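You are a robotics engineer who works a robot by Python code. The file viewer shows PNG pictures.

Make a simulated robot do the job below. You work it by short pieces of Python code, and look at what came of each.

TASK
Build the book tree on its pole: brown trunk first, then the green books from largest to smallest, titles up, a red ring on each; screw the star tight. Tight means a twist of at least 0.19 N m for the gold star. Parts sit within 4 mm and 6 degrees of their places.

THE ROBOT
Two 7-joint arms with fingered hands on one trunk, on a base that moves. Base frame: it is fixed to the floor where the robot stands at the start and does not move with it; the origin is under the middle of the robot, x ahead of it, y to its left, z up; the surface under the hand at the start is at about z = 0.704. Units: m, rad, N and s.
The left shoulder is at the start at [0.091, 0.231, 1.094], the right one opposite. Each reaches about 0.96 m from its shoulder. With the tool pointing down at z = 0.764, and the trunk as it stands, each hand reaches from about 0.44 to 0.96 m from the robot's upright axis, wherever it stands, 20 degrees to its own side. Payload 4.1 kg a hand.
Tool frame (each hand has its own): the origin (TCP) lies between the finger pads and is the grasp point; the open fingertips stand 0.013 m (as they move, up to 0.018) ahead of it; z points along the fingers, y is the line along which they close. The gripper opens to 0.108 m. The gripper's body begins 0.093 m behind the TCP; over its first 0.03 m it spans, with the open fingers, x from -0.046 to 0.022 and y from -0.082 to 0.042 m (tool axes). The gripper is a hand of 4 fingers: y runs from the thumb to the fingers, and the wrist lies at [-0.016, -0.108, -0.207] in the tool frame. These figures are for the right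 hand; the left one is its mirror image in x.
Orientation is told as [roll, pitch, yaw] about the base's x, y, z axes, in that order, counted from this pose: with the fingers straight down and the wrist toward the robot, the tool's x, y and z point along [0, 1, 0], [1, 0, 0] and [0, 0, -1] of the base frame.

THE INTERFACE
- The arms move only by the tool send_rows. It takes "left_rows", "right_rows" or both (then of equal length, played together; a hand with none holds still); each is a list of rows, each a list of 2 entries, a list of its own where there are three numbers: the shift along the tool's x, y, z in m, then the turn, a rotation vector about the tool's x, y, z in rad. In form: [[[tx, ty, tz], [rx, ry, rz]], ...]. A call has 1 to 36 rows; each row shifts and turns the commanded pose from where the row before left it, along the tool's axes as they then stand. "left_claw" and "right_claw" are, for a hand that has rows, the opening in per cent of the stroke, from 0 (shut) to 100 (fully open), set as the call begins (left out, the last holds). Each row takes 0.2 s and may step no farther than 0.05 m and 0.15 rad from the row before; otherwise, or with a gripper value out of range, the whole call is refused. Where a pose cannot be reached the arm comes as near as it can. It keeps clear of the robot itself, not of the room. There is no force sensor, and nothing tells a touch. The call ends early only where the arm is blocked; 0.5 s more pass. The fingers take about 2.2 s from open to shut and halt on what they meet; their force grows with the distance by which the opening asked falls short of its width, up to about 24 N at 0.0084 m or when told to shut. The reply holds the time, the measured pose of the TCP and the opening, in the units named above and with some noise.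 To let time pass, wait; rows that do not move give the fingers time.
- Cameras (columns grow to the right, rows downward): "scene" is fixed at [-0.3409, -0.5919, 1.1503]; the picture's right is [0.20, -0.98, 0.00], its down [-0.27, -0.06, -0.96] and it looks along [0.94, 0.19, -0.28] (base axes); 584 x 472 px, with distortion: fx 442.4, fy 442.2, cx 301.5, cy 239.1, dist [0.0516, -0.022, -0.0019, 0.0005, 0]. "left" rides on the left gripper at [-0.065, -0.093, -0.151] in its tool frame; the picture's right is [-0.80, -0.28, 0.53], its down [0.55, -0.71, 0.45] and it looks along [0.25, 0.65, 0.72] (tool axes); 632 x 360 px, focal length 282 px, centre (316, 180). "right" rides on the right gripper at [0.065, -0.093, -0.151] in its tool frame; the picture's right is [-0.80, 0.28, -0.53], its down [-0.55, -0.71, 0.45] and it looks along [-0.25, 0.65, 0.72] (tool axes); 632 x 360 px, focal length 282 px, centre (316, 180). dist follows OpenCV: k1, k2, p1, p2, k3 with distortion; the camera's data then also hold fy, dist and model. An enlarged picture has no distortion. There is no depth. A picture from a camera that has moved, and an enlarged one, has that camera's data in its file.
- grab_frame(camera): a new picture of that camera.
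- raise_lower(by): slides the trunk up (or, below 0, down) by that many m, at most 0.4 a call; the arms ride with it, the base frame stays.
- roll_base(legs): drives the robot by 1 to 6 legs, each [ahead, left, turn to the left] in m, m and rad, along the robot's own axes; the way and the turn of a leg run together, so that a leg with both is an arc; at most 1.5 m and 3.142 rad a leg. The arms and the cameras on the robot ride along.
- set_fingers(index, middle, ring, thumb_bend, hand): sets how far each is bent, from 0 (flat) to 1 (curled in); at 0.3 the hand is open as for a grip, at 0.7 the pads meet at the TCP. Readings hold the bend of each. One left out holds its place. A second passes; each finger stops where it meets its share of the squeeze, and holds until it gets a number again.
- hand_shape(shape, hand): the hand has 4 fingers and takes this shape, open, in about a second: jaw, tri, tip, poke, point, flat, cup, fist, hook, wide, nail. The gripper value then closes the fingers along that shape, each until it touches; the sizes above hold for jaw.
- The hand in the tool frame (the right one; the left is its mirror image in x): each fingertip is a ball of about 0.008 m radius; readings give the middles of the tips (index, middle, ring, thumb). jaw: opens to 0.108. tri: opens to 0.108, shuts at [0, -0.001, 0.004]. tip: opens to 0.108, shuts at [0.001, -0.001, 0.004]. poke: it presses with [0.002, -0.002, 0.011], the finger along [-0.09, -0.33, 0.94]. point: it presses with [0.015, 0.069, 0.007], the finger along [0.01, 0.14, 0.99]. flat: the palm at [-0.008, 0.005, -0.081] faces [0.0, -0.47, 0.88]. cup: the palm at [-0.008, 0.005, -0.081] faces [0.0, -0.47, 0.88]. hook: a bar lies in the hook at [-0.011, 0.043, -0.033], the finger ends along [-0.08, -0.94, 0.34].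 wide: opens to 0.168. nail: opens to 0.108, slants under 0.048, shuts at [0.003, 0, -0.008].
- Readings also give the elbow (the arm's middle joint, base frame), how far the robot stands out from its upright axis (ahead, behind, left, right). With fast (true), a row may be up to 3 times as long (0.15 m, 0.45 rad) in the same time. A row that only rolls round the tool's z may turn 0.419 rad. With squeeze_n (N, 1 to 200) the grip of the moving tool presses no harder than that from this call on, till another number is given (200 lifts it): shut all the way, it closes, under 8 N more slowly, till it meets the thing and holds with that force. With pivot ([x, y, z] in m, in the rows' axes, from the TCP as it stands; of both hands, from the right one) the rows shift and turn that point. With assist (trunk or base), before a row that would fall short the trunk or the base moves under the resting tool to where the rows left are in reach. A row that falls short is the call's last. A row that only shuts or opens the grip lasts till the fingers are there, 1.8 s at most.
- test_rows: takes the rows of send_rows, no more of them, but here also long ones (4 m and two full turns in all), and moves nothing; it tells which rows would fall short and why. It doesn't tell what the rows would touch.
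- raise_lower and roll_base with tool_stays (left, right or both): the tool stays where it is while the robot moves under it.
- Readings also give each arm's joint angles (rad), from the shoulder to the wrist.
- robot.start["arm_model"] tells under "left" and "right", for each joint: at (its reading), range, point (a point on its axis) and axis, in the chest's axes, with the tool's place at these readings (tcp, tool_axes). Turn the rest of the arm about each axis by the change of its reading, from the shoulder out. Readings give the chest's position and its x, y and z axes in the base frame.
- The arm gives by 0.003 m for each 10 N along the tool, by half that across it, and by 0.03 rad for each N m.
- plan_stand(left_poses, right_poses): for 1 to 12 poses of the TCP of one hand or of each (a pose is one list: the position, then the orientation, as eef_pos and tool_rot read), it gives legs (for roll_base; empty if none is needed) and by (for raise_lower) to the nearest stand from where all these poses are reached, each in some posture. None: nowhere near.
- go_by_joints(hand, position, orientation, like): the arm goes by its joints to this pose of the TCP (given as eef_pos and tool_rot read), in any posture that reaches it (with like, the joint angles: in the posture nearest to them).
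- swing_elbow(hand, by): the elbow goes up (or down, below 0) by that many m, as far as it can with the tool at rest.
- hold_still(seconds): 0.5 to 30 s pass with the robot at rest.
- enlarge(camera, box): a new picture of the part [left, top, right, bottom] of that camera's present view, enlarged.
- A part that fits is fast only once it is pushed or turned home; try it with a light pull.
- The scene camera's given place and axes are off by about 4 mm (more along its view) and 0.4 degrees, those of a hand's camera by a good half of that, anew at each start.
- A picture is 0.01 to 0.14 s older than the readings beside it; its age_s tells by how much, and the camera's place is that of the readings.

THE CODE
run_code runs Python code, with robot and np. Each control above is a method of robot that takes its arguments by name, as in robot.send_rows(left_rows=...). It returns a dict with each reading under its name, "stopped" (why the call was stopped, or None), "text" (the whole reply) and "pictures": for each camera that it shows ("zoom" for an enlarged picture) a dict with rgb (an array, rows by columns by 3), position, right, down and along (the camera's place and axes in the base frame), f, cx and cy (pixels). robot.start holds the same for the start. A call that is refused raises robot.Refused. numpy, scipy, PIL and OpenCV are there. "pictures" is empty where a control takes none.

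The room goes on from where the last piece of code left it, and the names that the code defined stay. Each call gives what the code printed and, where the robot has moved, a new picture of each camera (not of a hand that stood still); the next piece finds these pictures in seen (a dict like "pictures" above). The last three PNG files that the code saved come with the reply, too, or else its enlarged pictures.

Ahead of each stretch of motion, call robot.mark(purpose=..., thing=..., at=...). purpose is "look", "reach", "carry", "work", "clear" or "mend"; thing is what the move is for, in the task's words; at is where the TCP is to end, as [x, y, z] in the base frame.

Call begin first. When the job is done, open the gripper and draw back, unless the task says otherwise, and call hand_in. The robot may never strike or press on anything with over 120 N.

Request:
begin()

```text
The code runs in /workdir/runs/start0.
time_s: 0.0
left_eef_pos: [0.6494, -0.0587, 1.0196]
left_tool_rot: [0.001, 0.002, 0.0]
left_finger_gap: 0.1075
left_shape: jaw
left_bend: [0.3, 0.3, 0.3, 0.3]
left_fingertips: [[-0.0093, 0.0611, 0.0041], [0.0097, 0.0631, 0.0043], [0.0278, 0.0618, 0.0005], [0.0063, -0.06, 0.0023]]
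left_joint angles: [1.808, 0.593, -1.25, 1.44, -1.89, 1.48, -1.902]
left_elbow: [0.4554, 0.281, 1.2149]
right_eef_pos: [0.4401, -0.5116, 1.0]
right_tool_rot: [0.002, 0.0, 0.001]
right_finger_gap: 0.1073
right_shape: jaw
right_bend: [0.3, 0.3, 0.3, 0.3]
right_fingertips: [[0.009, 0.0615, 0.0038], [-0.0095, 0.062, 0.0043], [-0.0278, 0.0624, -0.0006], [-0.0067, -0.0619, 0.0024]]
right_joint angles: [0.246, 2.559, -0.888, 2.121, -0.093, 0.29, 2.274]
right_elbow: [0.0402, -0.4705, 1.3738]
trunk travel left (down, up): [-0.575, 0.365]
robot x, y, heading: [0.0023, 0.003, -0.002]
stands out: [0.73, 0.289, 0.344, 0.628]
chest position: [0.0038, -0.0021, 1.0724]
chest axes: [[1.0, 0.0, -0.0033], [0.0, 1.0, 0.0018], [0.0033, -0.0018, 1.0]]
at 0 s; pictures: scene, right, left
```

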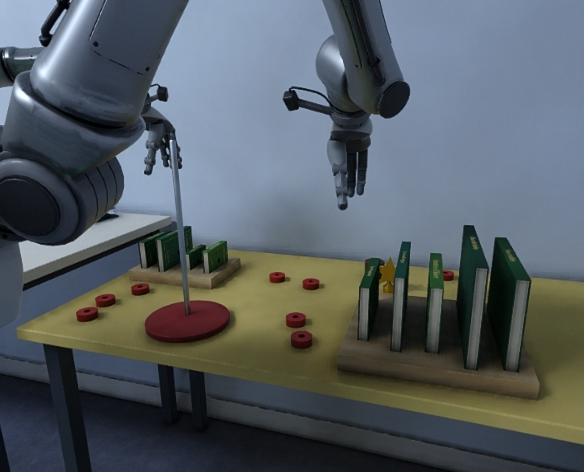

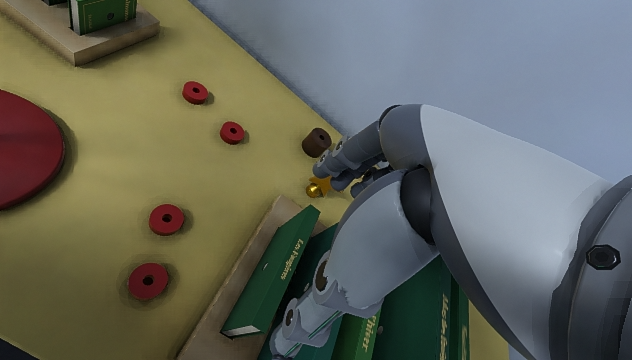

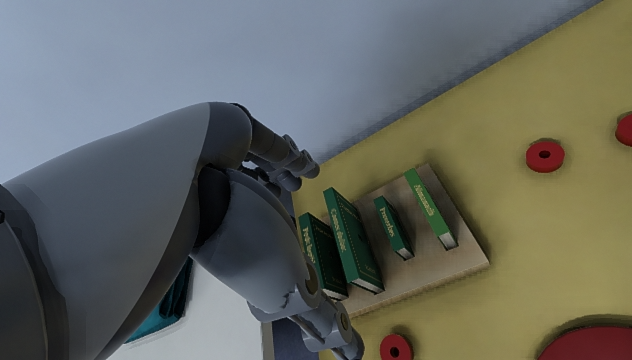

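```python
import numpy as np, cv2
from PIL import Image
print(robot.start.keys())
for k,v in robot.start['pictures'].items():
    print(k,{kk:(vv if kk!='rgb' else vv.shape) for kk,vv in v.items()})
print(robot.start['arm_model'])
def save(p,name,s=1):
    im=Image.fromarray(np.asarray(p['rgb']).astype(np.uint8))
    if s!=1: im=im.resize((int(im.width*s),int(im.height*s)),Image.LANCZOS)
    im.save(name)
Z={}
Z['a']=robot.enlarge(camera='scene',box=[110,200,260,320])['pictures']['zoom']
Z['b']=robot.enlarge(camera='scene',box=[330,210,550,410])['pictures']['zoom']
Z['c']=robot.enlarge(camera='scene',box=[60,120,330,360])['pictures']['zoom']
for k,v in Z.items():
    print(k,{kk:(vv if kk!='rgb' else vv.shape) for kk,vv in v.items()})
```

```text
dict_keys(['stopped', 'text', 'time_s', 'left_eef_pos', 'left_tool_rot', 'left_finger_gap', 'left_shape', 'left_bend', 'left_fingertips', 'left_joint angles', 'left_elbow', 'right_eef_pos', 'right_tool_rot', 'right_finger_gap', 'right_shape', 'right_bend', 'right_fingertips', 'right_joint angles', 'right_elbow', 'trunk travel left (down, up)', 'robot x, y, heading', 'stands out', 'chest position', 'chest axes', 'pictures', 'arm_model'])
scene {'position': array([-0.3409, -0.5919,  1.1503]), 'right': array([ 0.1982, -0.9802,  0.    ]), 'down': array([-0.2743, -0.0555, -0.96  ]), 'along': array([ 0.941 ,  0.1903, -0.2799]), 'f': 442.4, 'cx': 301.5, 'cy': 239.1, 'fy': 442.2, 'dist': array([ 0.0516, -0.022 , -0.0019,  0.0005,  0.    ]), 'model': 'radial', 'age_s': 0.11, 'rgb': (472, 584, 3)}
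right {'position': array([ 0.3464, -0.4467,  1.1527]), 'right': array([ 0.2833, -0.7983,  0.5315]), 'down': array([-0.7065, -0.5484, -0.4471]), 'along': array([ 0.6484, -0.2489, -0.7194]), 'f': 281.9, 'cx': 316.0, 'cy': 180.0, 'age_s': 0.128, 'rgb': (360, 632, 3)}
left {'position': array([ 0.5552, -0.1248,  1.169 ]), 'right': array([-0.2832, -0.7979, -0.5321]), 'down': array([-0.7064,  0.5488, -0.4471]), 'along': array([ 0.6487,  0.2492, -0.7191]), 'f': 281.9, 'cx': 316.0, 'cy': 180.0, 'age_s': 0.104, 'rgb': (360, 632, 3)}
{'left': {'at': [1.80746, 0.59306, -1.24966, 1.4392, -1.89089, 1.48056, -1.90241], 'range': [[-1.15192, 2.96706], [-0.40143, 2.56563], [-2.56563, 2.56563], [0.03491, 2.51327], [-2.86234, 2.86234], [-2.00713, 2.00713], [-3.00197, 3.00197]], 'point': [[0.0665, 0.1676, -0.0038], [0.0875, 0.2333, 0.0218], [0.1943, 0.2574, 0.0566], [0.4495, 0.2829, 0.1405], [0.5108, 0.1941, 0.163], [0.532, -0.0385, 0.1543], [0.5653, -0.0386, 0.1106]], 'axis': [[0.001, -0.9559, -0.2938], [-0.2376, -0.2856, 0.9284], [-0.9296, -0.2102, -0.3026], [0.3144, -0.0241, -0.949], [-0.3126, 0.9413, -0.1274], [0.7519, 0.3272, 0.5723], [-0.6062, 0.0021, 0.7953]], 'slides': [False, False, False, False, False, False, False], 'tcp': [0.6414, -0.0553, -0.052], 'tool_axes': [[0.0, 1.0, -0.0027], [1.0, 0.0001, 0.0056], [0.0056, -0.0027, -1.0]]}, 'right': {'at': [0.24557, 2.55778, -0.88907, 2.12075, -0.09198, 0.28972, 2.27451], 'range': [[-1.15192, 2.96706], [-0.40143, 2.56563], [-2.56563, 2.56563], [0.03491, 2.51327], [-2.86234, 2.86234], [-2.00713, 2.00713], [-3.00197, 3.00197]], 'point': [[0.0665, -0.1638, -0.0032], [0.0718, -0.2372, -0.0024], [0.0537, -0.3009, 0.0914], [0.0356, -0.4686, 0.3021], [0.1208, -0.5166, 0.2511], [0.3238, -0.5236, 0.1354], [0.3572, -0.5237, 0.0917]], 'axis': [[-0.001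, -0.9548, 0.2972], [-0.9692, -0.0722, -0.2353], [-0.1569, -0.5553, 0.8167], [0.633, 0.5782, 0.5147], [0.7282, -0.2193, -0.6493], [0.6062, 0.648, 0.4611], [0.6066, -0.0018, -0.795]], 'slides': [False, False, False, False, False, False, False], 'tcp': [0.4333, -0.5078, -0.0709], 'tool_axes': [[0.0001, 1.0, -0.0021], [1.0, -0.0001, 0.0059], [0.0059, -0.0021, -1.0]]}}
a {'position': array([-0.3409, -0.5919,  1.1503]), 'right': array([ 0.1982, -0.9802,  0.    ]), 'down': array([-0.2743, -0.0555, -0.96  ]), 'along': array([ 0.941 ,  0.1903, -0.2799]), 'f': 1739.6, 'cx': 747.0, 'cy': 155.1, 'age_s': 0.11, 'rgb': (475, 584, 3)}
b {'position': array([-0.3409, -0.5919,  1.1503]), 'right': array([ 0.1982, -0.9802,  0.    ]), 'down': array([-0.2743, -0.0555, -0.96  ]), 'along': array([ 0.941 ,  0.1903, -0.2799]), 'f': 1054.9, 'cx': -33.7, 'cy': 69.3, 'age_s': 0.11, 'rgb': (475, 584, 3)}
c {'position': array([-0.3409, -0.5919,  1.1503]), 'right': array([ 0.1982, -0.9802,  0.    ]), 'down': array([-0.2743, -0.0555, -0.96  ]), 'along': array([ 0.941 ,  0.1903, -0.2799]), 'f': 878.5, 'cx': 500.5, 'cy': 235.3, 'age_s': 0.11, 'rgb': (475, 584, 3)}
at 0 s; pictures: 002_zoom.png, 003_zoom.png, 004_zoom.png
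```

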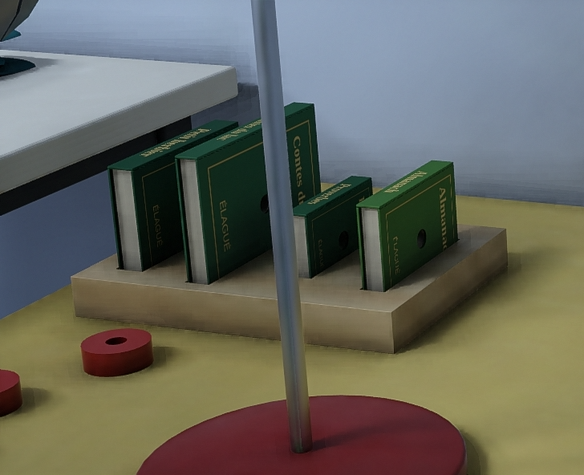

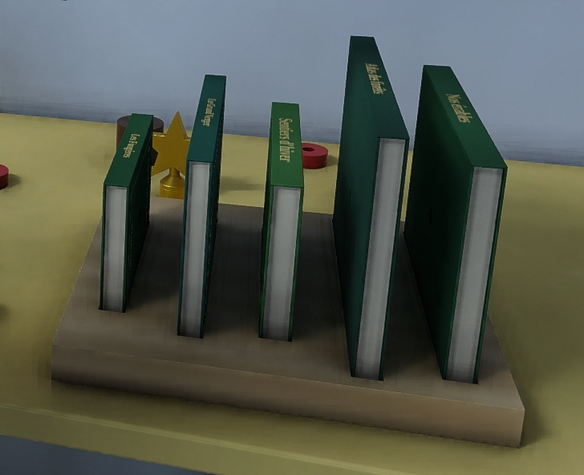

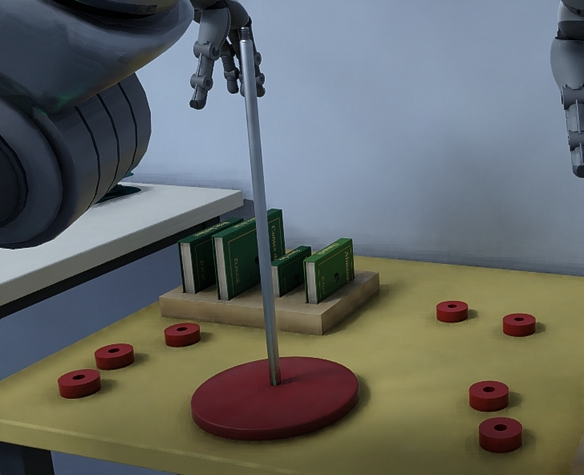

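```python
def zoom(cam,box,name=None):
    p=robot.enlarge(camera=cam,box=box)['pictures']['zoom']
    if name: Z[name]=p
    return p
zoom('scene',[140,115,210,185],'poletop')
zoom('scene',[350,235,430,305],'star')
zoom('right',[270,110,370,210],'rstar')
for k in ['poletop','star','rstar']:
    v=Z[k];print(k,{kk:(vv if kk!='rgb' else vv.shape) for kk,vv in v.items()})
```

```text
poletop {'position': array([-0.3409, -0.5919,  1.1503]), 'right': array([ 0.1982, -0.9802,  0.    ]), 'down': array([-0.2743, -0.0555, -0.96  ]), 'along': array([ 0.941 ,  0.1903, -0.2799]), 'f': 3015.6, 'cx': 1148.4, 'cy': 840.2, 'age_s': 0.11, 'rgb': (475, 584, 3)}
star {'position': array([-0.3409, -0.5919,  1.1503]), 'right': array([ 0.1982, -0.9802,  0.    ]), 'down': array([-0.2743, -0.0555, -0.96  ]), 'along': array([ 0.941 ,  0.1903, -0.2799]), 'f': 3001.5, 'cx': -306.5, 'cy': 27.7, 'age_s': 0.11, 'rgb': (475, 584, 3)}
rstar {'position': array([ 0.3464, -0.4467,  1.1527]), 'right': array([ 0.2833, -0.7983,  0.5315]), 'down': array([-0.7065, -0.5484, -0.4471]), 'along': array([ 0.6484, -0.2489, -0.7194]), 'f': 1014.7, 'cx': 301.6, 'cy': 252.0, 'age_s': 0.128, 'rgb': (360, 632, 3)}
at 0 s; pictures: 005_zoom.png, 006_zoom.png, 007_zoom.png
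```

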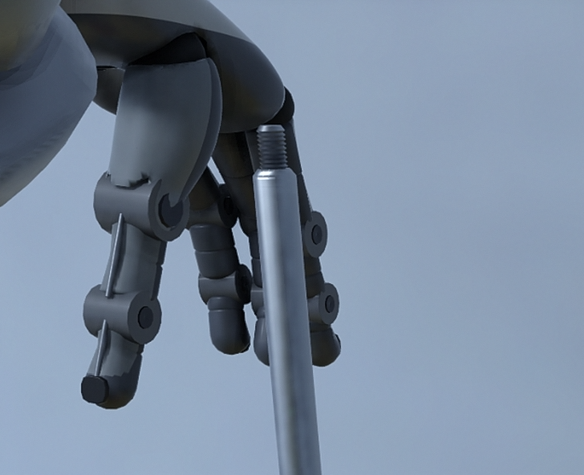

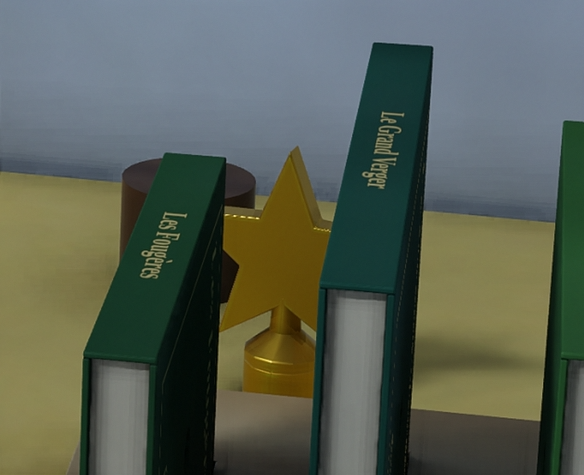

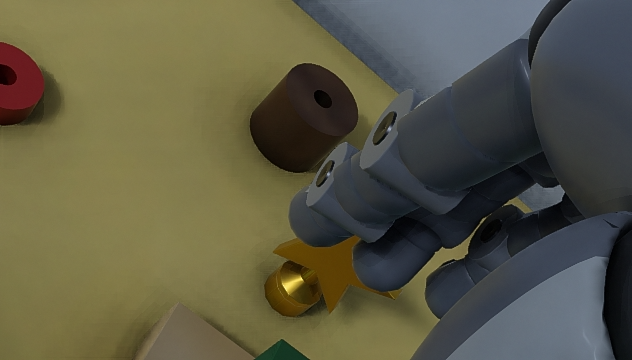

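```python
zoom('left',[280,150,500,320],'lbooks')
zoom('right',[170,180,500,360],'rbooks')
zoom('right',[0,0,200,110],'rbooks2')
for k in ['lbooks','rbooks','rbooks2']:
    v=Z[k];print(k,{kk:(vv if kk!='rgb' else vv.shape) for kk,vv in v.items()})
```

```text
lbooks {'position': array([ 0.5552, -0.1248,  1.169 ]), 'right': array([-0.2832, -0.7979, -0.5321]), 'down': array([-0.7064,  0.5488, -0.4471]), 'along': array([ 0.6487,  0.2492, -0.7191]), 'f': 596.9, 'cx': 159.3, 'cy': 63.5, 'age_s': 0.104, 'rgb': (360, 632, 3)}
rbooks {'position': array([ 0.3464, -0.4467,  1.1527]), 'right': array([ 0.2833, -0.7983,  0.5315]), 'down': array([-0.7065, -0.5484, -0.4471]), 'along': array([ 0.6484, -0.2489, -0.7194]), 'f': 539.8, 'cx': 279.6, 'cy': 15.3, 'age_s': 0.128, 'rgb': (360, 632, 3)}
rbooks2 {'position': array([ 0.3464, -0.4467,  1.1527]), 'right': array([ 0.2833, -0.7983,  0.5315]), 'down': array([-0.7065, -0.5484, -0.4471]), 'along': array([ 0.6484, -0.2489, -0.7194]), 'f': 890.7, 'cx': 998.6, 'cy': 568.8, 'age_s': 0.128, 'rgb': (360, 632, 3)}
at 0 s; pictures: 008_zoom.png, 009_zoom.png, 010_zoom.png
```

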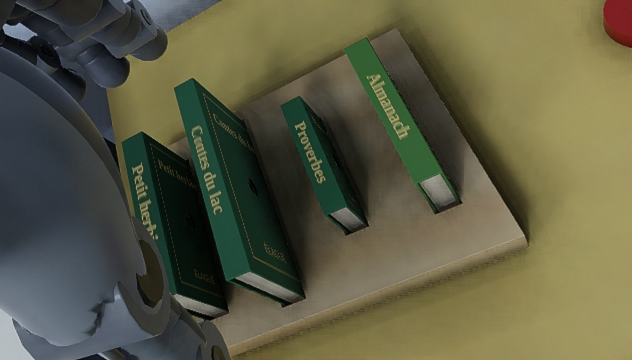

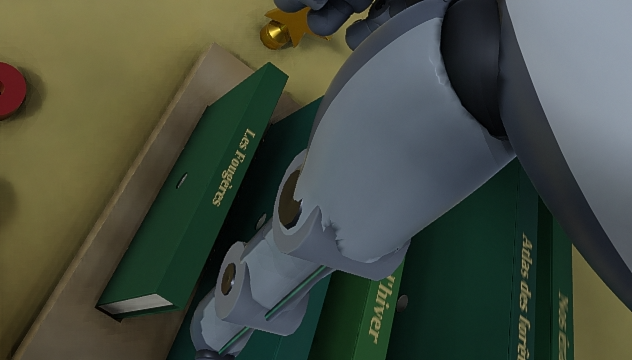

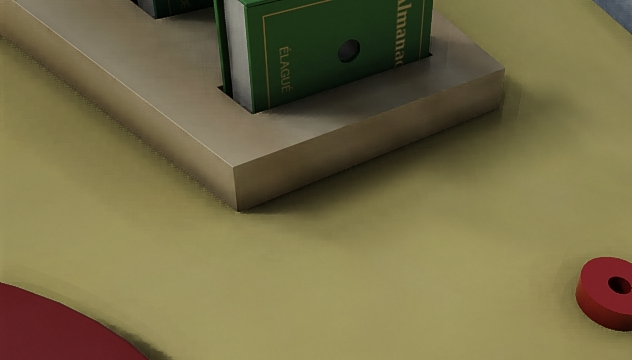

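```python
def ray(p,u,v):
    fx=p['f']; fy=p.get('fy',fx)
    if 'dist' in p and p['dist'] is not None and np.any(p['dist']):
        K=np.array([[fx,0,p['cx']],[0,fy,p['cy']],[0,0,1.]])
        x,y=cv2.undistortPoints(np.array([[[u,v]]],float),K,np.array(p['dist']))[0,0]
    else:
        x,y=(u-p['cx'])/fx,(v-p['cy'])/fy
    d=x*np.array(p['right'])+y*np.array(p['down'])+np.array(p['along'])
    return np.array(p['position']),d/np.linalg.norm(d)
def onz(p,u,v,z):
    o,d=ray(p,u,v); return o+d*(z-o[2])/d[2]
def onplane(p,u,v,n,c):
    o,d=ray(p,u,v); n=np.array(n,float); return o+d*(n@(np.array(c)-o))/(n@d)
def proj(p,X):
    X=np.atleast_2d(X)-np.array(p['position'])
    x=X@p['right'];y=X@p['down'];z=X@p['along']
    x=x/z;y=y/z
    if 'dist' in p and p['dist'] is not None and np.any(p['dist']):
        k1,k2,p1,p2,k3=p['dist'];r2=x*x+y*y;s=1+k1*r2+k2*r2*r2+k3*r2**3
        x,y=x*s+2*p1*x*y+p2*(r2+2*x*x),y*s+p1*(r2+2*y*y)+2*p2*x*y
    return np.stack([p['f']*x+p['cx'],p.get('fy',p['f'])*y+p['cy']],-1).squeeze()
def tri(*obs):
    A=np.zeros((3,3));b=np.zeros(3)
    R=[ray(*o) for o in obs]
    for o,d in R:
        M=np.eye(3)-np.outer(d,d);A+=M;b+=M@o
    X=np.linalg.solve(A,b)
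    return X,[round(float(np.linalg.norm(np.cross(X-o,d))),4) for o,d in R]
np.set_printoptions(precision=4,suppress=True,linewidth=160)
S0=robot.start['pictures']
# ring top holes
print('ring A', tri((Z['c'],451,305),(S0['right'],196,90),(S0['left'],545,154)))
print('ring B', tri((Z['c'],519,318),(S0['right'],232,132)))
print('ring C', tri((Z['c'],489,389),(S0['right'],166,218)))
print('ring D', tri((Z['c'],501,428),(S0['right'],148,281)))
print('ring E', tri((Z['a'],116,340),(S0['left'],394,352)))
print('rack L corner bottom', tri((Z['a'],394,352),(Z['rbooks2'],238,211)))
print('rack L corner top', tri((Z['a'],392,312),(Z['rbooks2'],234,167),(Z['lbooks'],524,236)))
print('rack L corner top far', tri((Z['a'],507,229),(Z['rbooks2'],505,68),(Z['lbooks'],396,28)))
print('Almanach hole', tri((Z['a'],421,238),(Z['rbooks2'],349,50)))
print('pole base',onz(Z['a'],301,450,0.716))
print('trunk',tri((Z['star'],188,177),(Z['rstar'],322,98)))
```

```text
ring A (array([ 0.7486, -0.3041,  0.7238]), [0.0015, 0.0006, 0.001])
ring B (array([ 0.7099, -0.4035,  0.727 ]), [0.0005, 0.0005])
ring C (array([ 0.5095, -0.4063,  0.7225]), [0.0009, 0.0009])
ring D (array([ 0.428 , -0.4363,  0.7221]), [0.0006, 0.0006])
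ring E (array([0.6103, 0.0193, 0.7178]), [0.0002, 0.0002])
rack L corner bottom (array([ 0.6581, -0.152 ,  0.7041]), [0.0001, 0.0001])
rack L corner top (array([ 0.6562, -0.1537,  0.7341]), [0.001, 0.0012, 0.0007])
rack L corner top far (array([ 0.8334, -0.1719,  0.7339]), [0.0012, 0.0008, 0.001])
Almanach hole (array([ 0.7514, -0.1367,  0.7509]), [0.0002, 0.0002])
pole base [ 0.4869 -0.1678  0.716 ]
trunk (array([ 0.8206, -0.5601,  0.7537]), [0.0003, 0.0003])
at 0 s; pictures: none, as the robot has not moved
```

```python
zoom('scene',[335,235,455,365],'R1')
zoom('scene',[440,215,550,305],'R2')
zoom('scene',[440,300,550,405],'R3')
print(onplane(Z['poletop'],271,126,[0.941,0.19,0],[0.487,-0.168,0]),onplane(Z['poletop'],274,173,[0.941,0.19,0],[0.487,-0.168,0]))
```

```text
[ 0.4865 -0.1656  1.1045] [ 0.4865 -0.1653  1.0912]
at 0 s; pictures: 011_zoom.png, 012_zoom.png, 013_zoom.png
```

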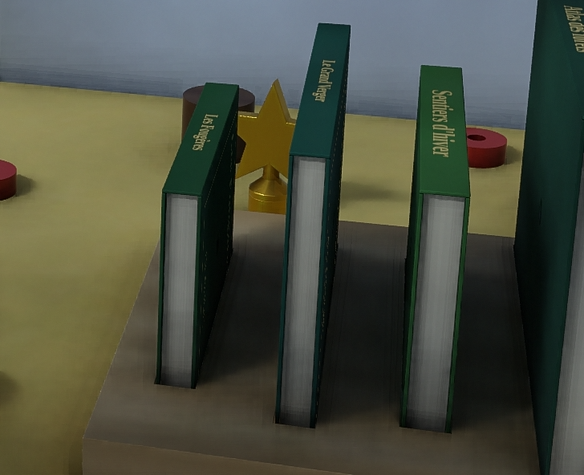

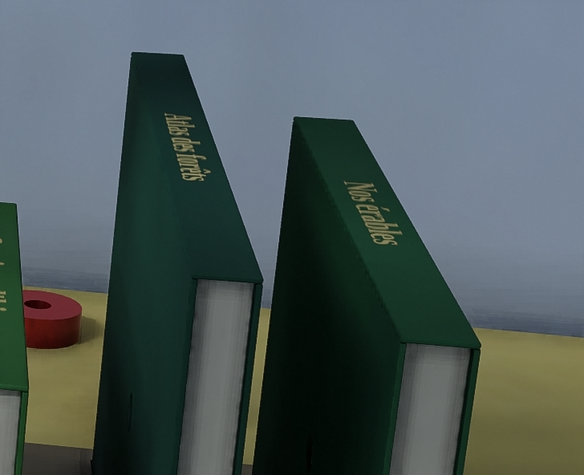

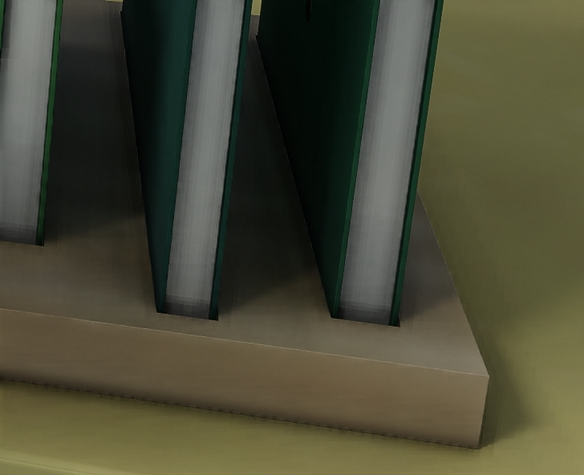

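```python
ZT=0.704; ZR=0.734
def book_from(pb,bl,br,pt,tl,tr,fl,fr,zr=ZR):
    BL=onz(pb,*bl,zr);BR=onz(pb,*br,zr)
    def vert(p,uv,B):
        o,d=ray(p,*uv); t=((B-o)[:2]@d[:2])/(d[:2]@d[:2]); return o+t*d
    TL=vert(pt,tl,BL);TR=vert(pt,tr,BR); zt=(TL[2]+TR[2])/2
    FL=onz(pt,*fl,zt);FR=onz(pt,*fr,zt)
    n=(TL+TR)/2;f=(FL+FR)/2
    return dict(near=n,far=f,mid=(n+f)/2,L=np.linalg.norm(f-n),t=(np.linalg.norm((TL-TR)[:2])+np.linalg.norm(FL-FR))/2,yaw=np.degrees(np.arctan2((f-n)[1],(f-n)[0])),top=zt)
B={}
B['Foug']=book_from(Z['R1'],(156,384),(196,388),Z['R1'],(162,192),(201,195),(206,84),(239,85))
B['Verger']=book_from(Z['R1'],(277,424),(315,427),Z['R1'],(289,154),(331,156),(319,24),(351,25))
B['Sentiers']=book_from(Z['R1'],(401,427),(451,432),Z['R1'],(419,193),(470,196),(421,66),(462,68))
B['Atlas']=book_from(Z['R3'],(157,313),(218,320),Z['R2'],(192,277),(263,281),(132,52),(183,55))
B['Erables']=book_from(Z['R3'],(332,318),(399,326),Z['R2'],(400,342),(481,347),(294,117),(353,120))
for k,v in B.items(): print(k,{a:np.round(b,4) for a,b in v.items()})
print('rackR corners',onz(Z['b'],51,346,ZR),onz(Z['R3'],489,375,ZR),onz(Z['R3'],480,447,ZT),onz(Z['rbooks'],216,43,ZR))
print('Foug tri',tri((Z['R1'],206,84),(Z['rbooks'],270,62)),tri((Z['R1'],239,85),(Z['rbooks'],288,76)),tri((Z['R1'],162,192),(Z['rbooks'],157,293)),tri((Z['R1'],201,195),(Z['rbooks'],184,310)),tri((Z['R1'],156,384),(Z['rbooks'],95,307)))
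zoom('scene',[128,220,188,275],'L1')
zoom('scene',[175,222,235,280],'L2')
zoom('left',[290,180,400,310],'L3')
```

```text
Foug {'near': array([ 0.4132, -0.5557,  0.8405]), 'far': array([ 0.5875, -0.5688,  0.8405]), 'mid': array([ 0.5003, -0.5622,  0.8405]), 'L': np.float64(0.1749), 't': np.float64(0.0193), 'yaw': np.float64(-4.2866), 'top': np.float64(0.8405)}
Verger {'near': array([ 0.3859, -0.6156,  0.8758]), 'far': array([ 0.607 , -0.6323,  0.8758]), 'mid': array([ 0.4964, -0.624 ,  0.8758]), 'L': np.float64(0.2217), 't': np.float64(0.0189), 'yaw': np.float64(-4.3165), 'top': np.float64(0.8758)}
Sentiers {'near': array([ 0.3948, -0.6784,  0.8575]), 'far': array([ 0.5937, -0.6936,  0.8575]), 'mid': array([ 0.4943, -0.686 ,  0.8575]), 'L': np.float64(0.1995), 't': np.float64(0.023), 'yaw': np.float64(-4.3768), 'top': np.float64(0.8575)}
Atlas {'near': array([ 0.3531, -0.7373,  0.9136]), 'far': array([ 0.6288, -0.7583,  0.9136]), 'mid': array([ 0.491 , -0.7478,  0.9136]), 'L': np.float64(0.2765), 't': np.float64(0.0196), 'yaw': np.float64(-4.3494), 'top': np.float64(0.9136)}
Erables {'near': array([ 0.3624, -0.8006,  0.8943]), 'far': array([ 0.613 , -0.8202,  0.8943]), 'mid': array([ 0.4877, -0.8104,  0.8943]), 'L': np.float64(0.2514), 't': np.float64(0.022), 'yaw': np.float64(-4.478), 'top': np.float64(0.8943)}
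rackR corners [ 0.352  -0.5159  0.734 ] [ 0.3353 -0.8367  0.734 ] [ 0.3365 -0.8382  0.704 ] [ 0.6474 -0.5419  0.734 ]
Foug tri (array([ 0.5812, -0.5599,  0.8426]), [0.0007, 0.0007]) (array([ 0.5796, -0.5783,  0.8433]), [0.0003, 0.0003]) (array([ 0.4102, -0.5472,  0.8421]), [0.001, 0.001]) (array([ 0.4087, -0.5657,  0.8424]), [0.0003, 0.0003]) (array([ 0.4084, -0.5465,  0.7365]), [0.0006, 0.0006])
at 0 s; pictures: 014_zoom.png, 015_zoom.png, 016_zoom.png
```

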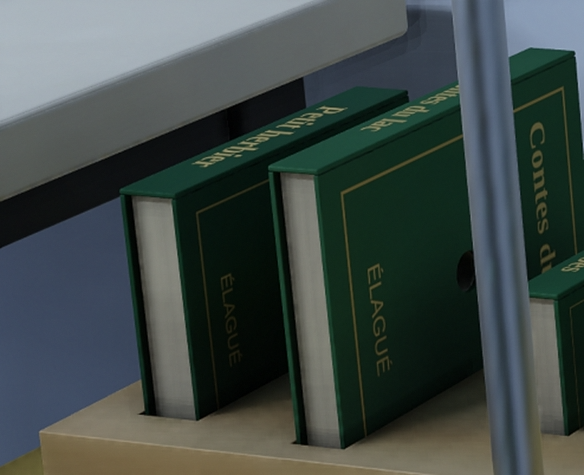

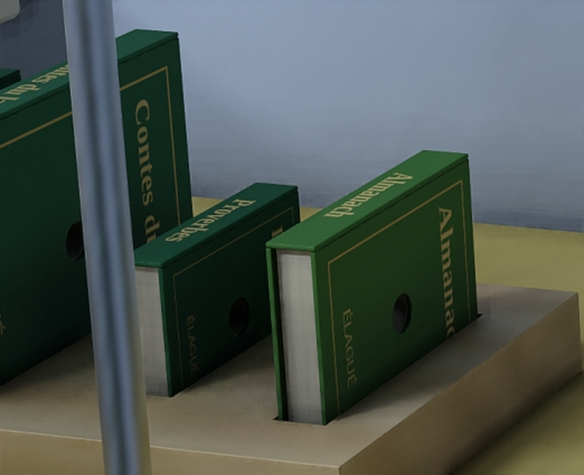

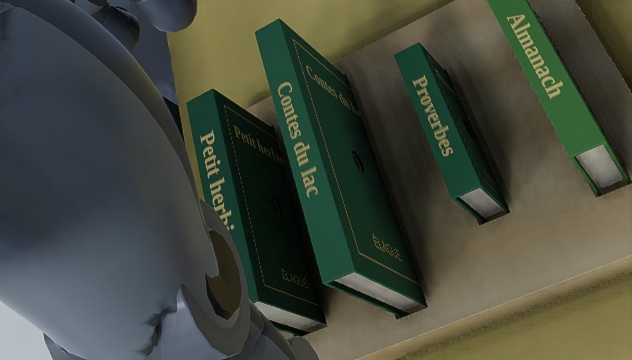

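```python
def T(*a):
    X,r=tri(*a); print(X,r); return X
print('Almanach')
a=T((Z['L2'],266,244),(Z['lbooks'],418,181)); b=T((Z['L2'],315,248),(Z['lbooks'],442,172)); c=T((Z['L2'],421,150),(Z['lbooks'],345,48)); d=T((Z['L2'],468,154),(Z['lbooks'],366,37))
print('Proverbes')
e=T((Z['L2'],163,265),(Z['L3'],480,187)); f=T((Z['L2'],255,182),(Z['L3'],394,54)); g=T((Z['L2'],298,185),(Z['L3'],418,42))
print('Contes')
h=T((Z['L1'],268,168),(Z['L3'],323,283)); i=T((Z['L1'],318,171),(Z['L3'],355,271)); j=T((Z['L1'],528,48),(Z['L3'],255,33)); k=T((Z['L1'],573,51),(Z['L3'],280,18))
print('Herbier')
l=T((Z['L1'],176,195),(Z['L3'],256,301)); m=T((Z['L1'],358,86),(Z['L3'],186,103)); n=T((Z['L1'],407,90),(Z['L3'],214,88))
print('holes');T((Z['L2'],402,313),(Z['rbooks2'],349,50));T((Z['L2'],76,241),(Z['L3'],358,161))
print(np.linalg.norm(b-d),np.linalg.norm(e-g),np.linalg.norm(i-k),np.linalg.norm(l-n))
# rings
for nm,uv in dict(E=(182,329),F=(114,349),G=(79,376)).items(): print(nm,onz(Z['c'],*uv,0.720))
print('H',onz(Z['R2'],37,304,0.722))
zoom('scene',[65,275,165,335],'rg1')
zoom('scene',[260,265,330,355],'rg2')
zoom('scene',[135,290,240,350],'base')
```

```text
Almanach
[ 0.6941 -0.1184  0.7929] [0.0026, 0.0026]
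[ 0.6927 -0.1342  0.7927] [0.0011, 0.0011]
[ 0.8024 -0.1285  0.794 ] [0.0024, 0.0024]
[ 0.8015 -0.1453  0.7935] [0.0016, 0.0016]
Proverbes
[ 0.7091 -0.0726  0.7774] [0.0006, 0.0006]
[ 0.8009 -0.066   0.7785] [0.002, 0.002]
[ 0.7994 -0.0821  0.7787] [0.0013, 0.0013]
Contes
[0.6885 0.0095 0.8201] [0.0013, 0.0013]
[ 0.686  -0.0083  0.821 ] [0.0009, 0.0009]
[ 0.8371 -0.0063  0.8217] [0.0019, 0.0019]
[ 0.8354 -0.024   0.8221] [0.0022, 0.0022]
Herbier
[0.7037 0.0524 0.8045] [0.0, 0.0]
[0.8353 0.0584 0.8049] [0.0011, 0.0011]
[0.8322 0.0374 0.8055] [0.0019, 0.0019]
holes
[ 0.7515 -0.1368  0.7507] [0.0, 0.0]
[ 0.7611 -0.0163  0.7658] [0.0017, 0.0017]
0.10935497489882129 0.09087461793061698 0.15024819196624736 0.1293703099220723
E [0.6045 0.0156 0.72  ]
F [0.5304 0.0622 0.72  ]
G [0.4549 0.0548 0.72  ]
H [ 0.8555 -0.7515  0.722 ]
at 0 s; pictures: 017_zoom.png, 018_zoom.png, 019_zoom.png
```

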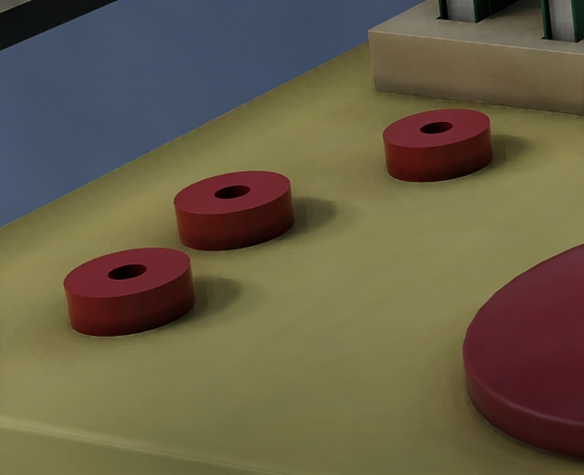

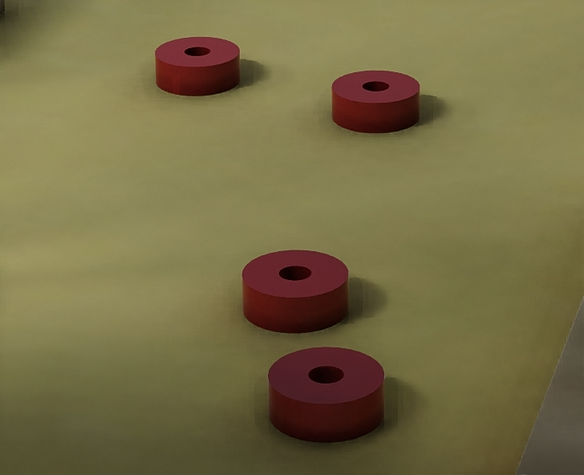

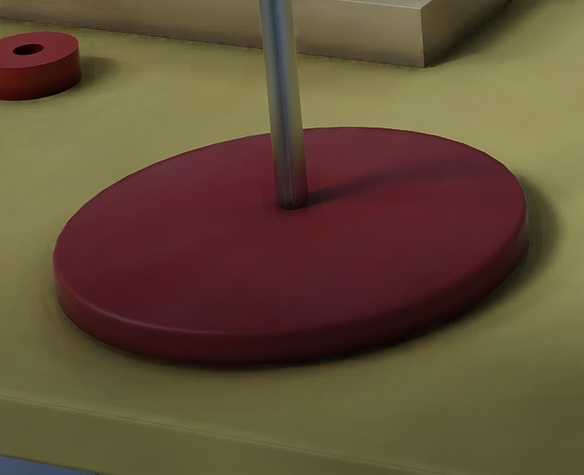

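```python
def depth(p,X): return (np.array(X)-p['position'])@p['along']
def cyl_scene(p,top,left,right,front_bottom,front_top=None,z0=ZT):
    # top centre px, left/right px u of silhouette at top, front bottom px
    best=None
    for h in np.arange(0.005,0.08,0.0001):
        C=onz(p,*top,z0+h)
        o,dl=ray(p,*left);o,dr=ray(p,*right)
        al=np.arctan2(dl[1],dl[0]);ar=np.arctan2(dr[1],dr[0])
        r=np.linalg.norm((C-o)[:2])*np.sin(abs(al-ar)/2)
        F=onz(p,*front_bottom,z0)
        e=abs(np.linalg.norm((F-C)[:2])-r)+ (0 if np.linalg.norm((F-o)[:2])<np.linalg.norm((C-o)[:2]) else 1)
        if best is None or e<best[0]: best=(e,C,2*r,h)
    return best[1:]
print('D',cyl_scene(Z['rg2'],(326,374),(268,375),(385,375),(326,442)))
print('C',cyl_scene(Z['rg2'],(295,273),(242,273),(349,273),(295,333)))
print('B',cyl_scene(Z['rg2'],(376,86),(332,86),(420,86),(376,133)))
print('A',cyl_scene(Z['rg2'],(197,51),(155,51),(240,51),(197,96)))
print('E',cyl_scene(Z['rg1'],(436,127),(383,131),(490,123),(438,181)))
print('F',cyl_scene(Z['rg1'],(232,192),(174,197),(291,187),(235,250)))
print('G',cyl_scene(Z['rg1'],(127,272),(63,278),(191,266),(130,336)))
print('base',cyl_scene(Z['base'],(291,204),(53,255),(528,205),(295,364)))
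print('hole/ring',36/117)
p=Z['poletop'];dp=depth(p,[0.4865,-0.1655,1.1]);print('pole d',43/p['f']*dp*np.cos(np.arctan(874/3015)),'stub',28/p['f']*dp*np.cos(np.arctan(874/3015)))
s=S0['scene']
print('table front edge',[onz(s,*uv,ZT) for uv in [(18,326),(200,359),(584,428)]])
print('table left edge',[onz(s,*uv,ZT) for uv in [(130,268)]],'back',[onz(s,*uv,ZT) for uv in [(260,253),(584,281)]])
print('left cam back edge',[onz(S0['left'],*uv,ZT) for uv in [(400,126),(600,5)]])
print('trunk', 134/Z['star']['f']*depth(Z['star'],[0.82,-0.56,0.75]), onz(Z['rstar'],290,135,ZT))
print('star base',tri((Z['star'],284,333),(Z['rstar'],299,280)),'bottom',onz(Z['rstar'],288,293,ZT))
print('star tips',tri((Z['star'],222,331),(Z['rstar'],274,252)))
print('star top',onplane(Z['star'],296,147,[1,0,0],[0.715,0,0]))
```

```text
D (array([ 0.4335, -0.4352,  0.7199]), np.float64(0.043962923464332476), np.float64(0.01590000000000003))
C (array([ 0.5142, -0.4059,  0.7198]), np.float64(0.04392746505010292), np.float64(0.01580000000000003))
B (array([ 0.7241, -0.4017,  0.7199]), np.float64(0.04358084254007802), np.float64(0.01590000000000003))
A (array([ 0.7531, -0.3028,  0.7201]), np.float64(0.043705877172402284), np.float64(0.01610000000000003))
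E (array([0.6049, 0.0163, 0.72  ]), np.float64(0.04294060764493359), np.float64(0.016000000000000028))
F (array([0.5261, 0.0597, 0.7201]), np.float64(0.04296749816562763), np.float64(0.01610000000000003))
G (array([0.4514, 0.0526, 0.7204]), np.float64(0.04308741658439055), np.float64(0.01640000000000003))
base (array([ 0.4716, -0.1754,  0.7245]), np.float64(0.17874775314075633), np.float64(0.020500000000000042))
hole/ring 0.3076923076923077
pole d 0.011967093917644967 stub 0.007792526271954862
table front edge [array([0.3894, 0.1715, 0.704 ]), array([ 0.3392, -0.2615,  0.704 ]), array([ 0.2802, -0.8833,  0.704 ])]
table left edge [array([0.7625, 0.1433, 0.704 ])] back [array([ 0.9743, -0.1882,  0.704 ]), array([ 0.913 , -1.1104,  0.704 ])]
left cam back edge [array([ 0.966 , -0.1798,  0.704 ]), array([ 0.9366, -0.5507,  0.704 ])]
trunk 0.054042936185240704 [ 0.8302 -0.5642  0.704 ]
star base (array([ 0.7069, -0.5989,  0.7336]), [0.0023, 0.0023]) bottom [ 0.7176 -0.6036  0.704 ]
star tips (array([ 0.7156, -0.578 ,  0.7301]), [0.0005, 0.0005])
star top [ 0.715  -0.6013  0.804 ]
at 0 s; pictures: none, as the robot has not moved
```

```python
import time
src='''
import numpy as np
from scipy.spatial.transform import Rotation as Rot, Slerp
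R0=np.array([[0,1,0],[1,0,0],[0,0,-1.]]).T
def rpy2R(r): return Rot.from_euler('xyz',r).as_matrix()@R0
def R2rpy(R): return Rot.from_matrix(R@R0.T).as_euler('xyz')
def rv(v): return Rot.from_rotvec(v).as_matrix()
def Rz(d): return rv([0,0,np.radians(d)])
def Ry(d): return rv([0,np.radians(d),0])
def Rx(d): return rv([np.radians(d),0,0])
def logR(R): return Rot.from_matrix(R).as_rotvec()
def rod(a,t):
    K=np.array([[0,-a[2],a[1]],[a[2],0,-a[0]],[-a[1],a[0],0]])
    return np.eye(3)+np.sin(t)*K+(1-np.cos(t))*K@K
class Arm:
    def __init__(s,m):
        s.q0=np.array(m['at']);s.rng=np.array(m['range']);s.pt=np.array(m['point']);s.ax=np.array(m['axis']);s.ax/=np.linalg.norm(s.ax,axis=1)[:,None]
        s.tcp=np.array(m['tcp']);A=np.array(m['tool_axes']).T;u,_,v=np.linalg.svd(A);s.R=u@v
    def fk(s,q,chest):
        R=np.eye(3);t=np.array(chest,float);P=[];A=[]
        for i in range(7):
            p=R@s.pt[i]+t;a=R@s.ax[i];P.append(p);A.append(a)
            M=rod(a,q[i]-s.q0[i]);R=M@R;t=M@(t-p)+p
        return R@s.tcp+t,R@s.R,np.array(P),np.array(A)
    def ik(s,p,R,q,chest,it=60,bias=0.0):
        q=np.array(q,float);mid=s.rng.mean(1);half=(s.rng[:,1]-s.rng[:,0])/2
        for k in range(it):
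            x,Rc,P,A=s.fk(q,chest)
            e=np.r_[p-x,0.3*logR(R@Rc.T)]
            if np.linalg.norm(e)<2e-4 and (k>5 or bias==0): break
            J=np.r_[np.cross(A,x-P).T,0.3*A.T]
            w=np.ones(7)
            for _ in range(2):
                Jw=J*w;Ji=Jw.T@np.linalg.inv(Jw@Jw.T+1e-4*np.eye(6))
                dq=w*(Ji@e)
                if bias and k<it-10:
                    u=(q-mid)/half;dq+=w*((np.eye(7)-Ji@Jw)@(-bias*np.sign(u)*np.abs(u)**5))
                bad=((q+dq<s.rng[:,0])|(q+dq>s.rng[:,1]))&(w>0)
                if not bad.any(): break
                w[bad]=0
            m=np.abs(dq).max()
            if m>0.3:dq*=0.3/m
            q=np.clip(q+dq,s.rng[:,0],s.rng[:,1])
        x,Rc,P,A=s.fk(q,chest)
        return q,np.linalg.norm(np.r_[p-x,0.3*logR(R@Rc.T)]),P
    def margin(s,q): return np.minimum(q-s.rng[:,0],s.rng[:,1]-q).min()
'''
open('kin.py','w').write(src); exec(src)
ARM={h:Arm(robot.start['arm_model'][h]) for h in ['left','right']}
CH0=np.array([0.006,-0.003,1.072])
for h in ARM:
    x,R,P,A=ARM[h].fk(robot.start[h+'_joint angles'],CH0);print(x,R2rpy(R),robot.start[h+'_eef_pos']);print(P)
print(robot.test_rows(right_rows=[[[0,0,0],[0,0,1.5]]]))
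```

```text
[ 0.647  -0.0586  1.0201] [-0.0031 -0.0054 -0.0009] [0.6494, -0.0587, 1.0196]
[[ 0.0725  0.1646  1.0682]
 [ 0.0935  0.2303  1.0938]
 [ 0.2003  0.2544  1.1287]
 [ 0.4555  0.2798  1.2127]
 [ 0.5167  0.191   1.2352]
 [ 0.5376 -0.0417  1.2264]
 [ 0.5709 -0.0418  1.1827]]
[ 0.4394 -0.5105  1.0017] [-0.0042 -0.0064  0.002 ] [0.4401, -0.5116, 1.0]
[[ 0.0725 -0.1668  1.0688]
 [ 0.0778 -0.2402  1.0696]
 [ 0.0597 -0.3038  1.1635]
 [ 0.0414 -0.4712  1.3744]
 [ 0.1267 -0.5192  1.3235]
 [ 0.3298 -0.5261  1.208 ]
 [ 0.3632 -0.5262  1.1643]]
{'stopped': None, 'text': 'right hand would fall short: row 1 (row 1: joint 2, 7 at its end (1 is at the shoulder); short by 0.002 m and 1.274 rad; another posture of the arm reaches the last pose; with assist the robot looks for a place from which the rows are in reach)\nright fingertips at the last pose, as now bent (base frame): [[0.452, -0.571, 0.996], [0.433, -0.573, 0.996], [0.415, -0.574, 1.0], [0.427, -0.45, 0.998]]', 'right hand would fall short': 'row 1 (row 1: joint 2, 7 at its end (1 is at the shoulder); short by 0.002 m and 1.274 rad; another posture of the arm reaches the last pose; with assist the robot looks for a place from which the rows are in reach)', 'right fingertips at the last pose, as now bent (base frame)': [[0.452, -0.571, 0.996], [0.433, -0.573, 0.996], [0.415, -0.574, 1.0], [0.427, -0.45, 0.998]], 'pictures': {}}
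at 0 s; pictures: scene
```

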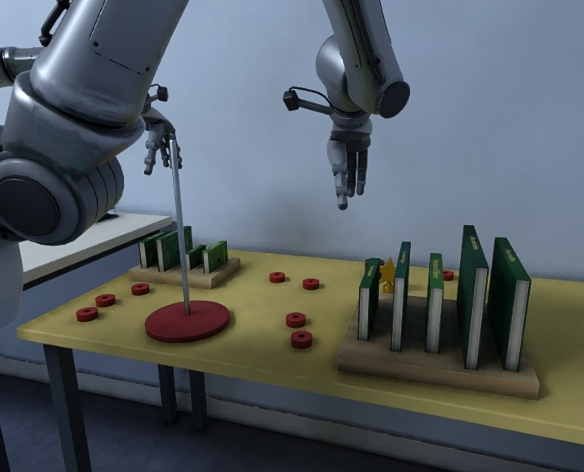

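```python
rng=np.random.default_rng(0)
POLE=np.array([0.472,-0.175,1.105])
def tiltR(hand,yaw,th): 
    return Rz(yaw)@R0@Ry(th if hand=='right' else -th)
def flatR(az,thumb_up=True):
    z=np.array([np.cos(np.radians(az)),np.sin(np.radians(az)),0]);y=np.array([0,0,-1. if thumb_up else 1.]);return np.c_[np.cross(y,z),y,z]
def sols(hand,p,R,chest,n=25):
    a=ARM[hand];out=[]
    for i in range(n):
        q=a.rng[:,0]+rng.random(7)*(a.rng[:,1]-a.rng[:,0])
        q,e,P=a.ik(np.array(p),R,q,chest,it=70,bias=0.3)
        if e<1e-3 and not any(np.abs(q-o[0]).max()<0.6 for o in out): out.append((q,a.margin(q),P[3]))
    return sorted(out,key=lambda o:-o[1])
def show(name,hand,p,R,chest,k=4):
    print(name)
    for q,m,e in sols(hand,p,R,chest)[:k]: print('   ',np.round(q,2),'m %.2f'%m,'elbow',np.round(e,2))
t=time.time()
ch=CH0+[0,-0.2,0.0]
show('trunk pick','right',[0.825,-0.562,0.74],tiltR('right',-30,30),ch)
show('ring top','right',[0.472,-0.175,1.13],tiltR('right',0,30),ch)
show('ring low','right',[0.472,-0.175,0.76],tiltR('right',0,30),ch)
show('atlas pick','right',[0.49,-0.748,0.86],tiltR('right',86,0),ch)
show('foug pick','right',[0.50,-0.562,0.80],tiltR('right',86,0),ch)
for az in (45,80):
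    d=flatR(az)[:,2]*0.05
    show('book top %d'%az,'right',POLE-d+[0,0,0.03],flatR(az),ch)
    show('book low %d'%az,'right',POLE-d+[0,0,-0.31],flatR(az),ch)
print(time.time()-t)
```

```text
trunk pick
    [ 0.71  0.76 -0.58  1.32  0.67 -0.89  1.22] m 1.12 elbow [ 0.34 -0.66  0.88]
    [ 1.23  1.05 -1.75  1.34  0.68 -0.36  2.06] m 0.82 elbow [ 0.37 -0.7   1.05]
    [ 0.68  0.35  0.08  1.26  0.34 -1.15  0.72] m 0.75 elbow [ 0.35 -0.54  0.82]
    [ 0.86  0.91 -0.73  0.99 -2.02  0.7  -2.27] m 0.73 elbow [ 0.35 -0.69  0.95]
ring top
    [ 1.68  0.91 -0.79  2.05 -1.73  1.5  -1.4 ] m 0.46 elbow [ 0.42 -0.61  1.21]
    [ 2.27  1.1  -1.6   2.06 -1.49  0.91 -1.38] m 0.45 elbow [ 0.31 -0.62  1.36]
ring low
    [ 0.73  0.65 -0.87  2.24 -2.64  1.38 -1.58] m 0.22 elbow [ 0.35 -0.62  0.86]
    [ 1.45  0.74 -1.63  2.25 -2.66  1.12 -0.8 ] m 0.21 elbow [ 0.45 -0.58  1.08]
    [ 0.13 -0.05 -0.66  2.31 -0.05 -1.64  0.87] m 0.20 elbow [ 0.15 -0.4   0.69]
    [ 0.98  0.76 -1.55  2.38  0.14 -1.3   2.18] m 0.13 elbow [ 0.39 -0.63  0.93]
atlas pick
    [ 1.19  1.7  -1.67  1.32 -0.52  1.33  1.18] m 0.68 elbow [ 0.18 -0.8   1.16]
    [ 0.51  1.57 -0.68  1.25 -0.83  1.51  1.37] m 0.50 elbow [ 0.17 -0.81  1.08]
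    [ 1.49  1.71 -1.74  1.55  2.55 -1.27 -1.64] m 0.31 elbow [ 0.19 -0.79  1.19]
foug pick
    [ 0.58  1.42 -0.76  1.66 -1.02  1.16  1.79] m 0.84 elbow [ 0.2  -0.8   1.04]
    [ 1.41  1.56 -1.95  1.74 -0.56  0.83  1.44] m 0.62 elbow [ 0.23 -0.79  1.16]
    [ 0.35  1.24 -0.22  2.02  1.85 -1.39 -0.86] m 0.49 elbow [ 0.19 -0.79  0.96]
    [ 1.82  0.15  2.36  1.63 -1.57 -1.74 -2.85] m 0.15 elbow [ 0.47 -0.38  1.16]
book top 45
    [ 1.68  1.09 -0.81  2.41 -1.71  1.25  1.09] m 0.10 elbow [ 0.38 -0.66  1.22]
    [ 2.33  1.25 -1.62  2.42 -1.69  0.73  1.19] m 0.09 elbow [ 0.27 -0.66  1.35]
    [-0.63  2.52  1.29  2.29 -1.52  0.58  1.  ] m 0.05 elbow [ 0.22 -0.65  1.35]
book low 45
    [ 0.01  0.33 -0.38  2.45 -2.64  1.37 -0.08] m 0.07 elbow [ 0.11 -0.55  0.7 ]
book top 80
    [ 1.22  1.15 -0.64  2.1  -1.18  1.06 -0.15] m 0.41 elbow [ 0.35 -0.72  1.1 ]
    [-0.78  2.39  1.31  2.29  2.59 -0.47  2.72] m 0.17 elbow [ 0.22 -0.7   1.31]
    [ 2.37  1.4  -1.88  2.44  2.47 -0.39  2.82] m 0.07 elbow [ 0.23 -0.7   1.33]
    [ 2.82  1.06 -2.52  2.19 -2.6  -0.5   1.63] m 0.05 elbow [ 0.19 -0.59  1.44]
book low 80
    [ 1.2   1.13 -1.92  2.24 -0.17 -0.13 -1.91] m 0.27 elbow [ 0.35 -0.72  1.05]
    [ 1.72  0.93 -2.19  2.36  2.58  0.33  2.02] m 0.15 elbow [ 0.42 -0.62  1.18]
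13.358159303665161
at 0 s; pictures: none, as the robot has not moved
```

```python
def column(hand,R,ch,off,zs,n=14):
    res=[]
    for q,m,e in sols(hand,np.r_[POLE[:2],zs[0]]-off,R,ch,n)[:3]:
        qs=[q];ok=True
        for z in zs[1:]:
            q,er,P=ARM[hand].ik(np.r_[POLE[:2],z]-off,R,q,ch,it=25,bias=0.15)
            if er>1e-3: ok=False;break
            qs.append(q)
        if ok: res.append((min(ARM[hand].margin(q) for q in qs),qs[0],qs[-1]))
    return sorted(res,key=lambda r:-r[0])
t=time.time()
for bx,bz in [(0,0),(0,0.15),(-0.07,0),(-0.07,0.15)]:
    ch=CH0+[bx,-0.19,bz]
    print('stand',bx,bz)
    for yaw in (-30,0,30,60):
        for r in column('right',tiltR('right',yaw,30),ch,np.zeros(3),np.linspace(1.13,0.76,9))[:2]: print('  ring',yaw,'%.2f'%r[0],np.round(r[1],1),np.round(r[2],1))
    for az in (50,70,90):
        R=flatR(az)
        for r in column('right',R,ch,R[:,2]*0.05,np.linspace(1.13,0.79,9))[:2]: print('  book',az,'%.2f'%r[0],np.round(r[1],1),np.round(r[2],1))
print(time.time()-t)
```

```text
stand 0 0
  ring 0 0.20 [ 1.8  1.  -0.9  2.1 -1.7  1.4 -1.4] [ 1.2  0.8 -1.4  2.3 -2.6  1.2 -1.1]
  ring 0 0.19 [ 2.8  1.  -2.3  2.1 -1.2  0.4 -1.6] [ 1.4  0.8 -1.6  2.3 -2.7  1.1 -0.9]
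  ring 30 0.06 [ 1.3  0.8 -0.5  2.3  1.5 -1.5  1.4] [ 0.7  0.8 -1.1  2.3  0.7 -1.   1.2]
  ring 60 0.17 [ 2.7  0.8 -2.4  1.8 -2.7 -0.9 -0.7] [ 1.9  0.6 -2.3  1.8 -2.4 -0.4 -1.5]
  book 70 0.19 [ 1.1  0.9 -0.2  2.2 -1.5  1.4  0.2] [ 0.4  0.9 -0.7  2.2 -2.   0.8 -0.3]
  book 70 0.17 [ 2.   1.5 -1.7  2.3 -1.   0.5 -0.2] [ 1.   1.1 -1.4  2.2 -2.2  0.4  0.3]
  book 90 0.46 [ 1.   0.8 -0.3  2.  -1.3  1.5 -0.3] [ 0.5  0.9 -0.7  1.9 -1.5  1.  -0.9]
  book 90 0.41 [ 1.4  1.3 -1.1  2.  -0.8  0.9 -0.7] [ 0.8  1.1 -1.3  1.9 -1.2  0.6 -1.1]
stand 0 0.15
  ring 0 0.00 [ 1.4  0.8 -0.8  2.3 -2.1  1.5 -1.3] [ 0.2  0.5 -0.7  2.  -2.9  1.1 -2. ]
  ring 30 0.42 [ 1.1  0.8 -0.6  2.1 -1.8  1.3 -2.1] [ 0.8  0.8 -1.3  1.8 -2.2  0.5 -2.2]
  ring 30 0.09 [ 2.1  1.1 -2.1  2.4  0.7 -0.3  2. ] [ 0.8  0.8 -1.6  2.   0.2 -0.5  1.6]
  ring 60 0.38 [ 2.   1.  -2.   2.  -0.3  0.5  2.6] [ 1.2  0.7 -2.   1.6 -0.1  0.2  1.9]
  ring 60 0.29 [ 1.8  1.1 -1.5  2.2  2.1 -0.6  0.4] [ 1.   0.7 -1.6  1.9  1.4 -0.4  0.4]
  book 70 0.16 [ 1.9  1.3 -1.9  2.3 -1.6  0.2  0.2] [ 0.7  0.9 -1.4  1.9 -2.1  0.2 -0.2]
  book 90 0.47 [ 0.7  0.7 -0.3  2.  -1.5  1.5 -0.5] [ 0.3  0.7 -0.7  1.6 -1.5  1.  -1.3]
  book 90 0.40 [ 1.2  1.3 -1.3  2.1 -0.9  0.6 -0.9] [ 0.6  0.9 -1.3  1.6 -1.1  0.5 -1.4]
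stand -0.07 0
  ring -30 0.39 [ 2.4  0.9 -1.7  1.9 -1.6  1.2 -0.9] [ 1.7  0.5 -1.9  2.1 -2.5  1.3 -0.2]
  ring -30 0.07 [ 2.3  1.  -1.6  2.3  1.4 -1.3  2.6] [ 1.   0.6 -1.5  2.2  0.2 -1.7  2.5]
  ring 0 0.34 [ 1.6  0.9 -0.8  1.9 -1.8  1.5 -1.6] [ 1.2  0.8 -1.3  2.  -2.5  1.  -1.3]
  ring 0 0.32 [ 2.1  1.1 -1.5  1.9 -1.5  0.9 -1.6] [ 1.3  0.8 -1.5  2.1 -2.5  1.  -1.1]
  ring 30 0.56 [ 1.4  0.8 -0.5  1.7 -1.6  1.4 -2.3] [ 1.   0.8 -1.2  1.8 -1.9  0.7 -2.4]
  ring 30 0.27 [ 1.4  0.9 -0.7  2.1  1.6 -1.3  1.2] [ 0.8  0.8 -1.1  2.1  0.8 -0.9  1.1]
  ring 60 0.43 [ 1.4  0.6 -0.4  1.8  1.8 -1.6  0.6] [ 0.9  0.7 -0.9  1.9  1.5 -1.1  0.3]
  ring 60 0.24 [ 2.1  1.  -1.9  1.6 -0.2  0.9  2.8] [ 1.5  0.8 -2.   1.7 -0.1  0.4  2.2]
  book 70 0.41 [ 1.1  0.8 -0.3  2.  -1.5  1.5  0. ] [ 0.5  0.9 -0.7  2.  -1.8  0.8 -0.4]
  book 70 0.38 [ 1.7  1.3 -1.3  2.1 -1.   0.7 -0.3] [ 1.1  1.1 -1.5  2.  -1.7  0.3 -0.2]
  book 90 0.52 [ 1.1  0.8 -0.3  1.7 -1.3  1.5 -0.5] [ 0.6  0.8 -0.7  1.7 -1.4  1.  -1. ]
  book 90 0.12 [ 2.6  1.  -2.4  1.9 -2.7 -0.8  1.6] [ 1.8  0.8 -2.3  1.8 -2.4 -0.5  0.8]
stand -0.07 0.15
  ring -30 0.15 [ 2.   0.8 -1.6  2.1 -2.   1.3 -0.6] [ 1.5  0.3 -2.   1.8 -2.7  1.3 -0.1]
  ring 0 0.03 [ 2.5  0.7 -2.3  2.1 -2.2  0.3 -0.6] [ 1.   0.7 -1.5  1.8 -2.8  0.8 -1.2]
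  ring 30 0.61 [ 1.7  1.1 -1.6  1.9 -1.3  0.6 -2.4] [ 1.2  0.7 -1.8  1.5 -2.   0.2 -2.2]
  ring 30 0.16 [ 2.5  0.7 -2.4  1.9 -2.4 -0.2 -0.8] [ 1.3  0.7 -1.8  1.5 -2.1  0.1 -1.9]
  ring 60 0.55 [ 1.6  1.  -1.3  1.9  2.2 -0.8  0.3] [ 0.9  0.6 -1.3  1.6  1.6 -0.6  0. ]
  ring 60 0.41 [ 1.9  0.9 -1.9  1.7 -0.3  0.6  2.6] [ 1.2  0.6 -2.   1.4 -0.2  0.4  2. ]
  book 70 0.39 [ 1.3  1.3 -1.3  2.1 -1.4  0.5 -0.2] [ 0.7  0.9 -1.4  1.7 -1.4  0.2 -0.9]
  book 70 0.34 [ 1.8  1.3 -2.   2.2 -0.9  0.1 -0.6] [ 0.7  0.9 -1.5  1.7 -1.3  0.2 -0.9]
  book 90 0.33 [ 1.7  1.2 -1.6  2.2  2.4 -0.5  2.3] [ 0.9  0.9 -1.5  1.8  2.  -0.4  2.1]
  book 90 0.00 [ 2.3 -0.3  2.5  1.8 -1.3 -1.9  0.7] [ 1.5 -0.4  2.4  1.4 -0.9 -1.7  0.5]
25.837493896484375
at 0 s; pictures: none, as the robot has not moved
```

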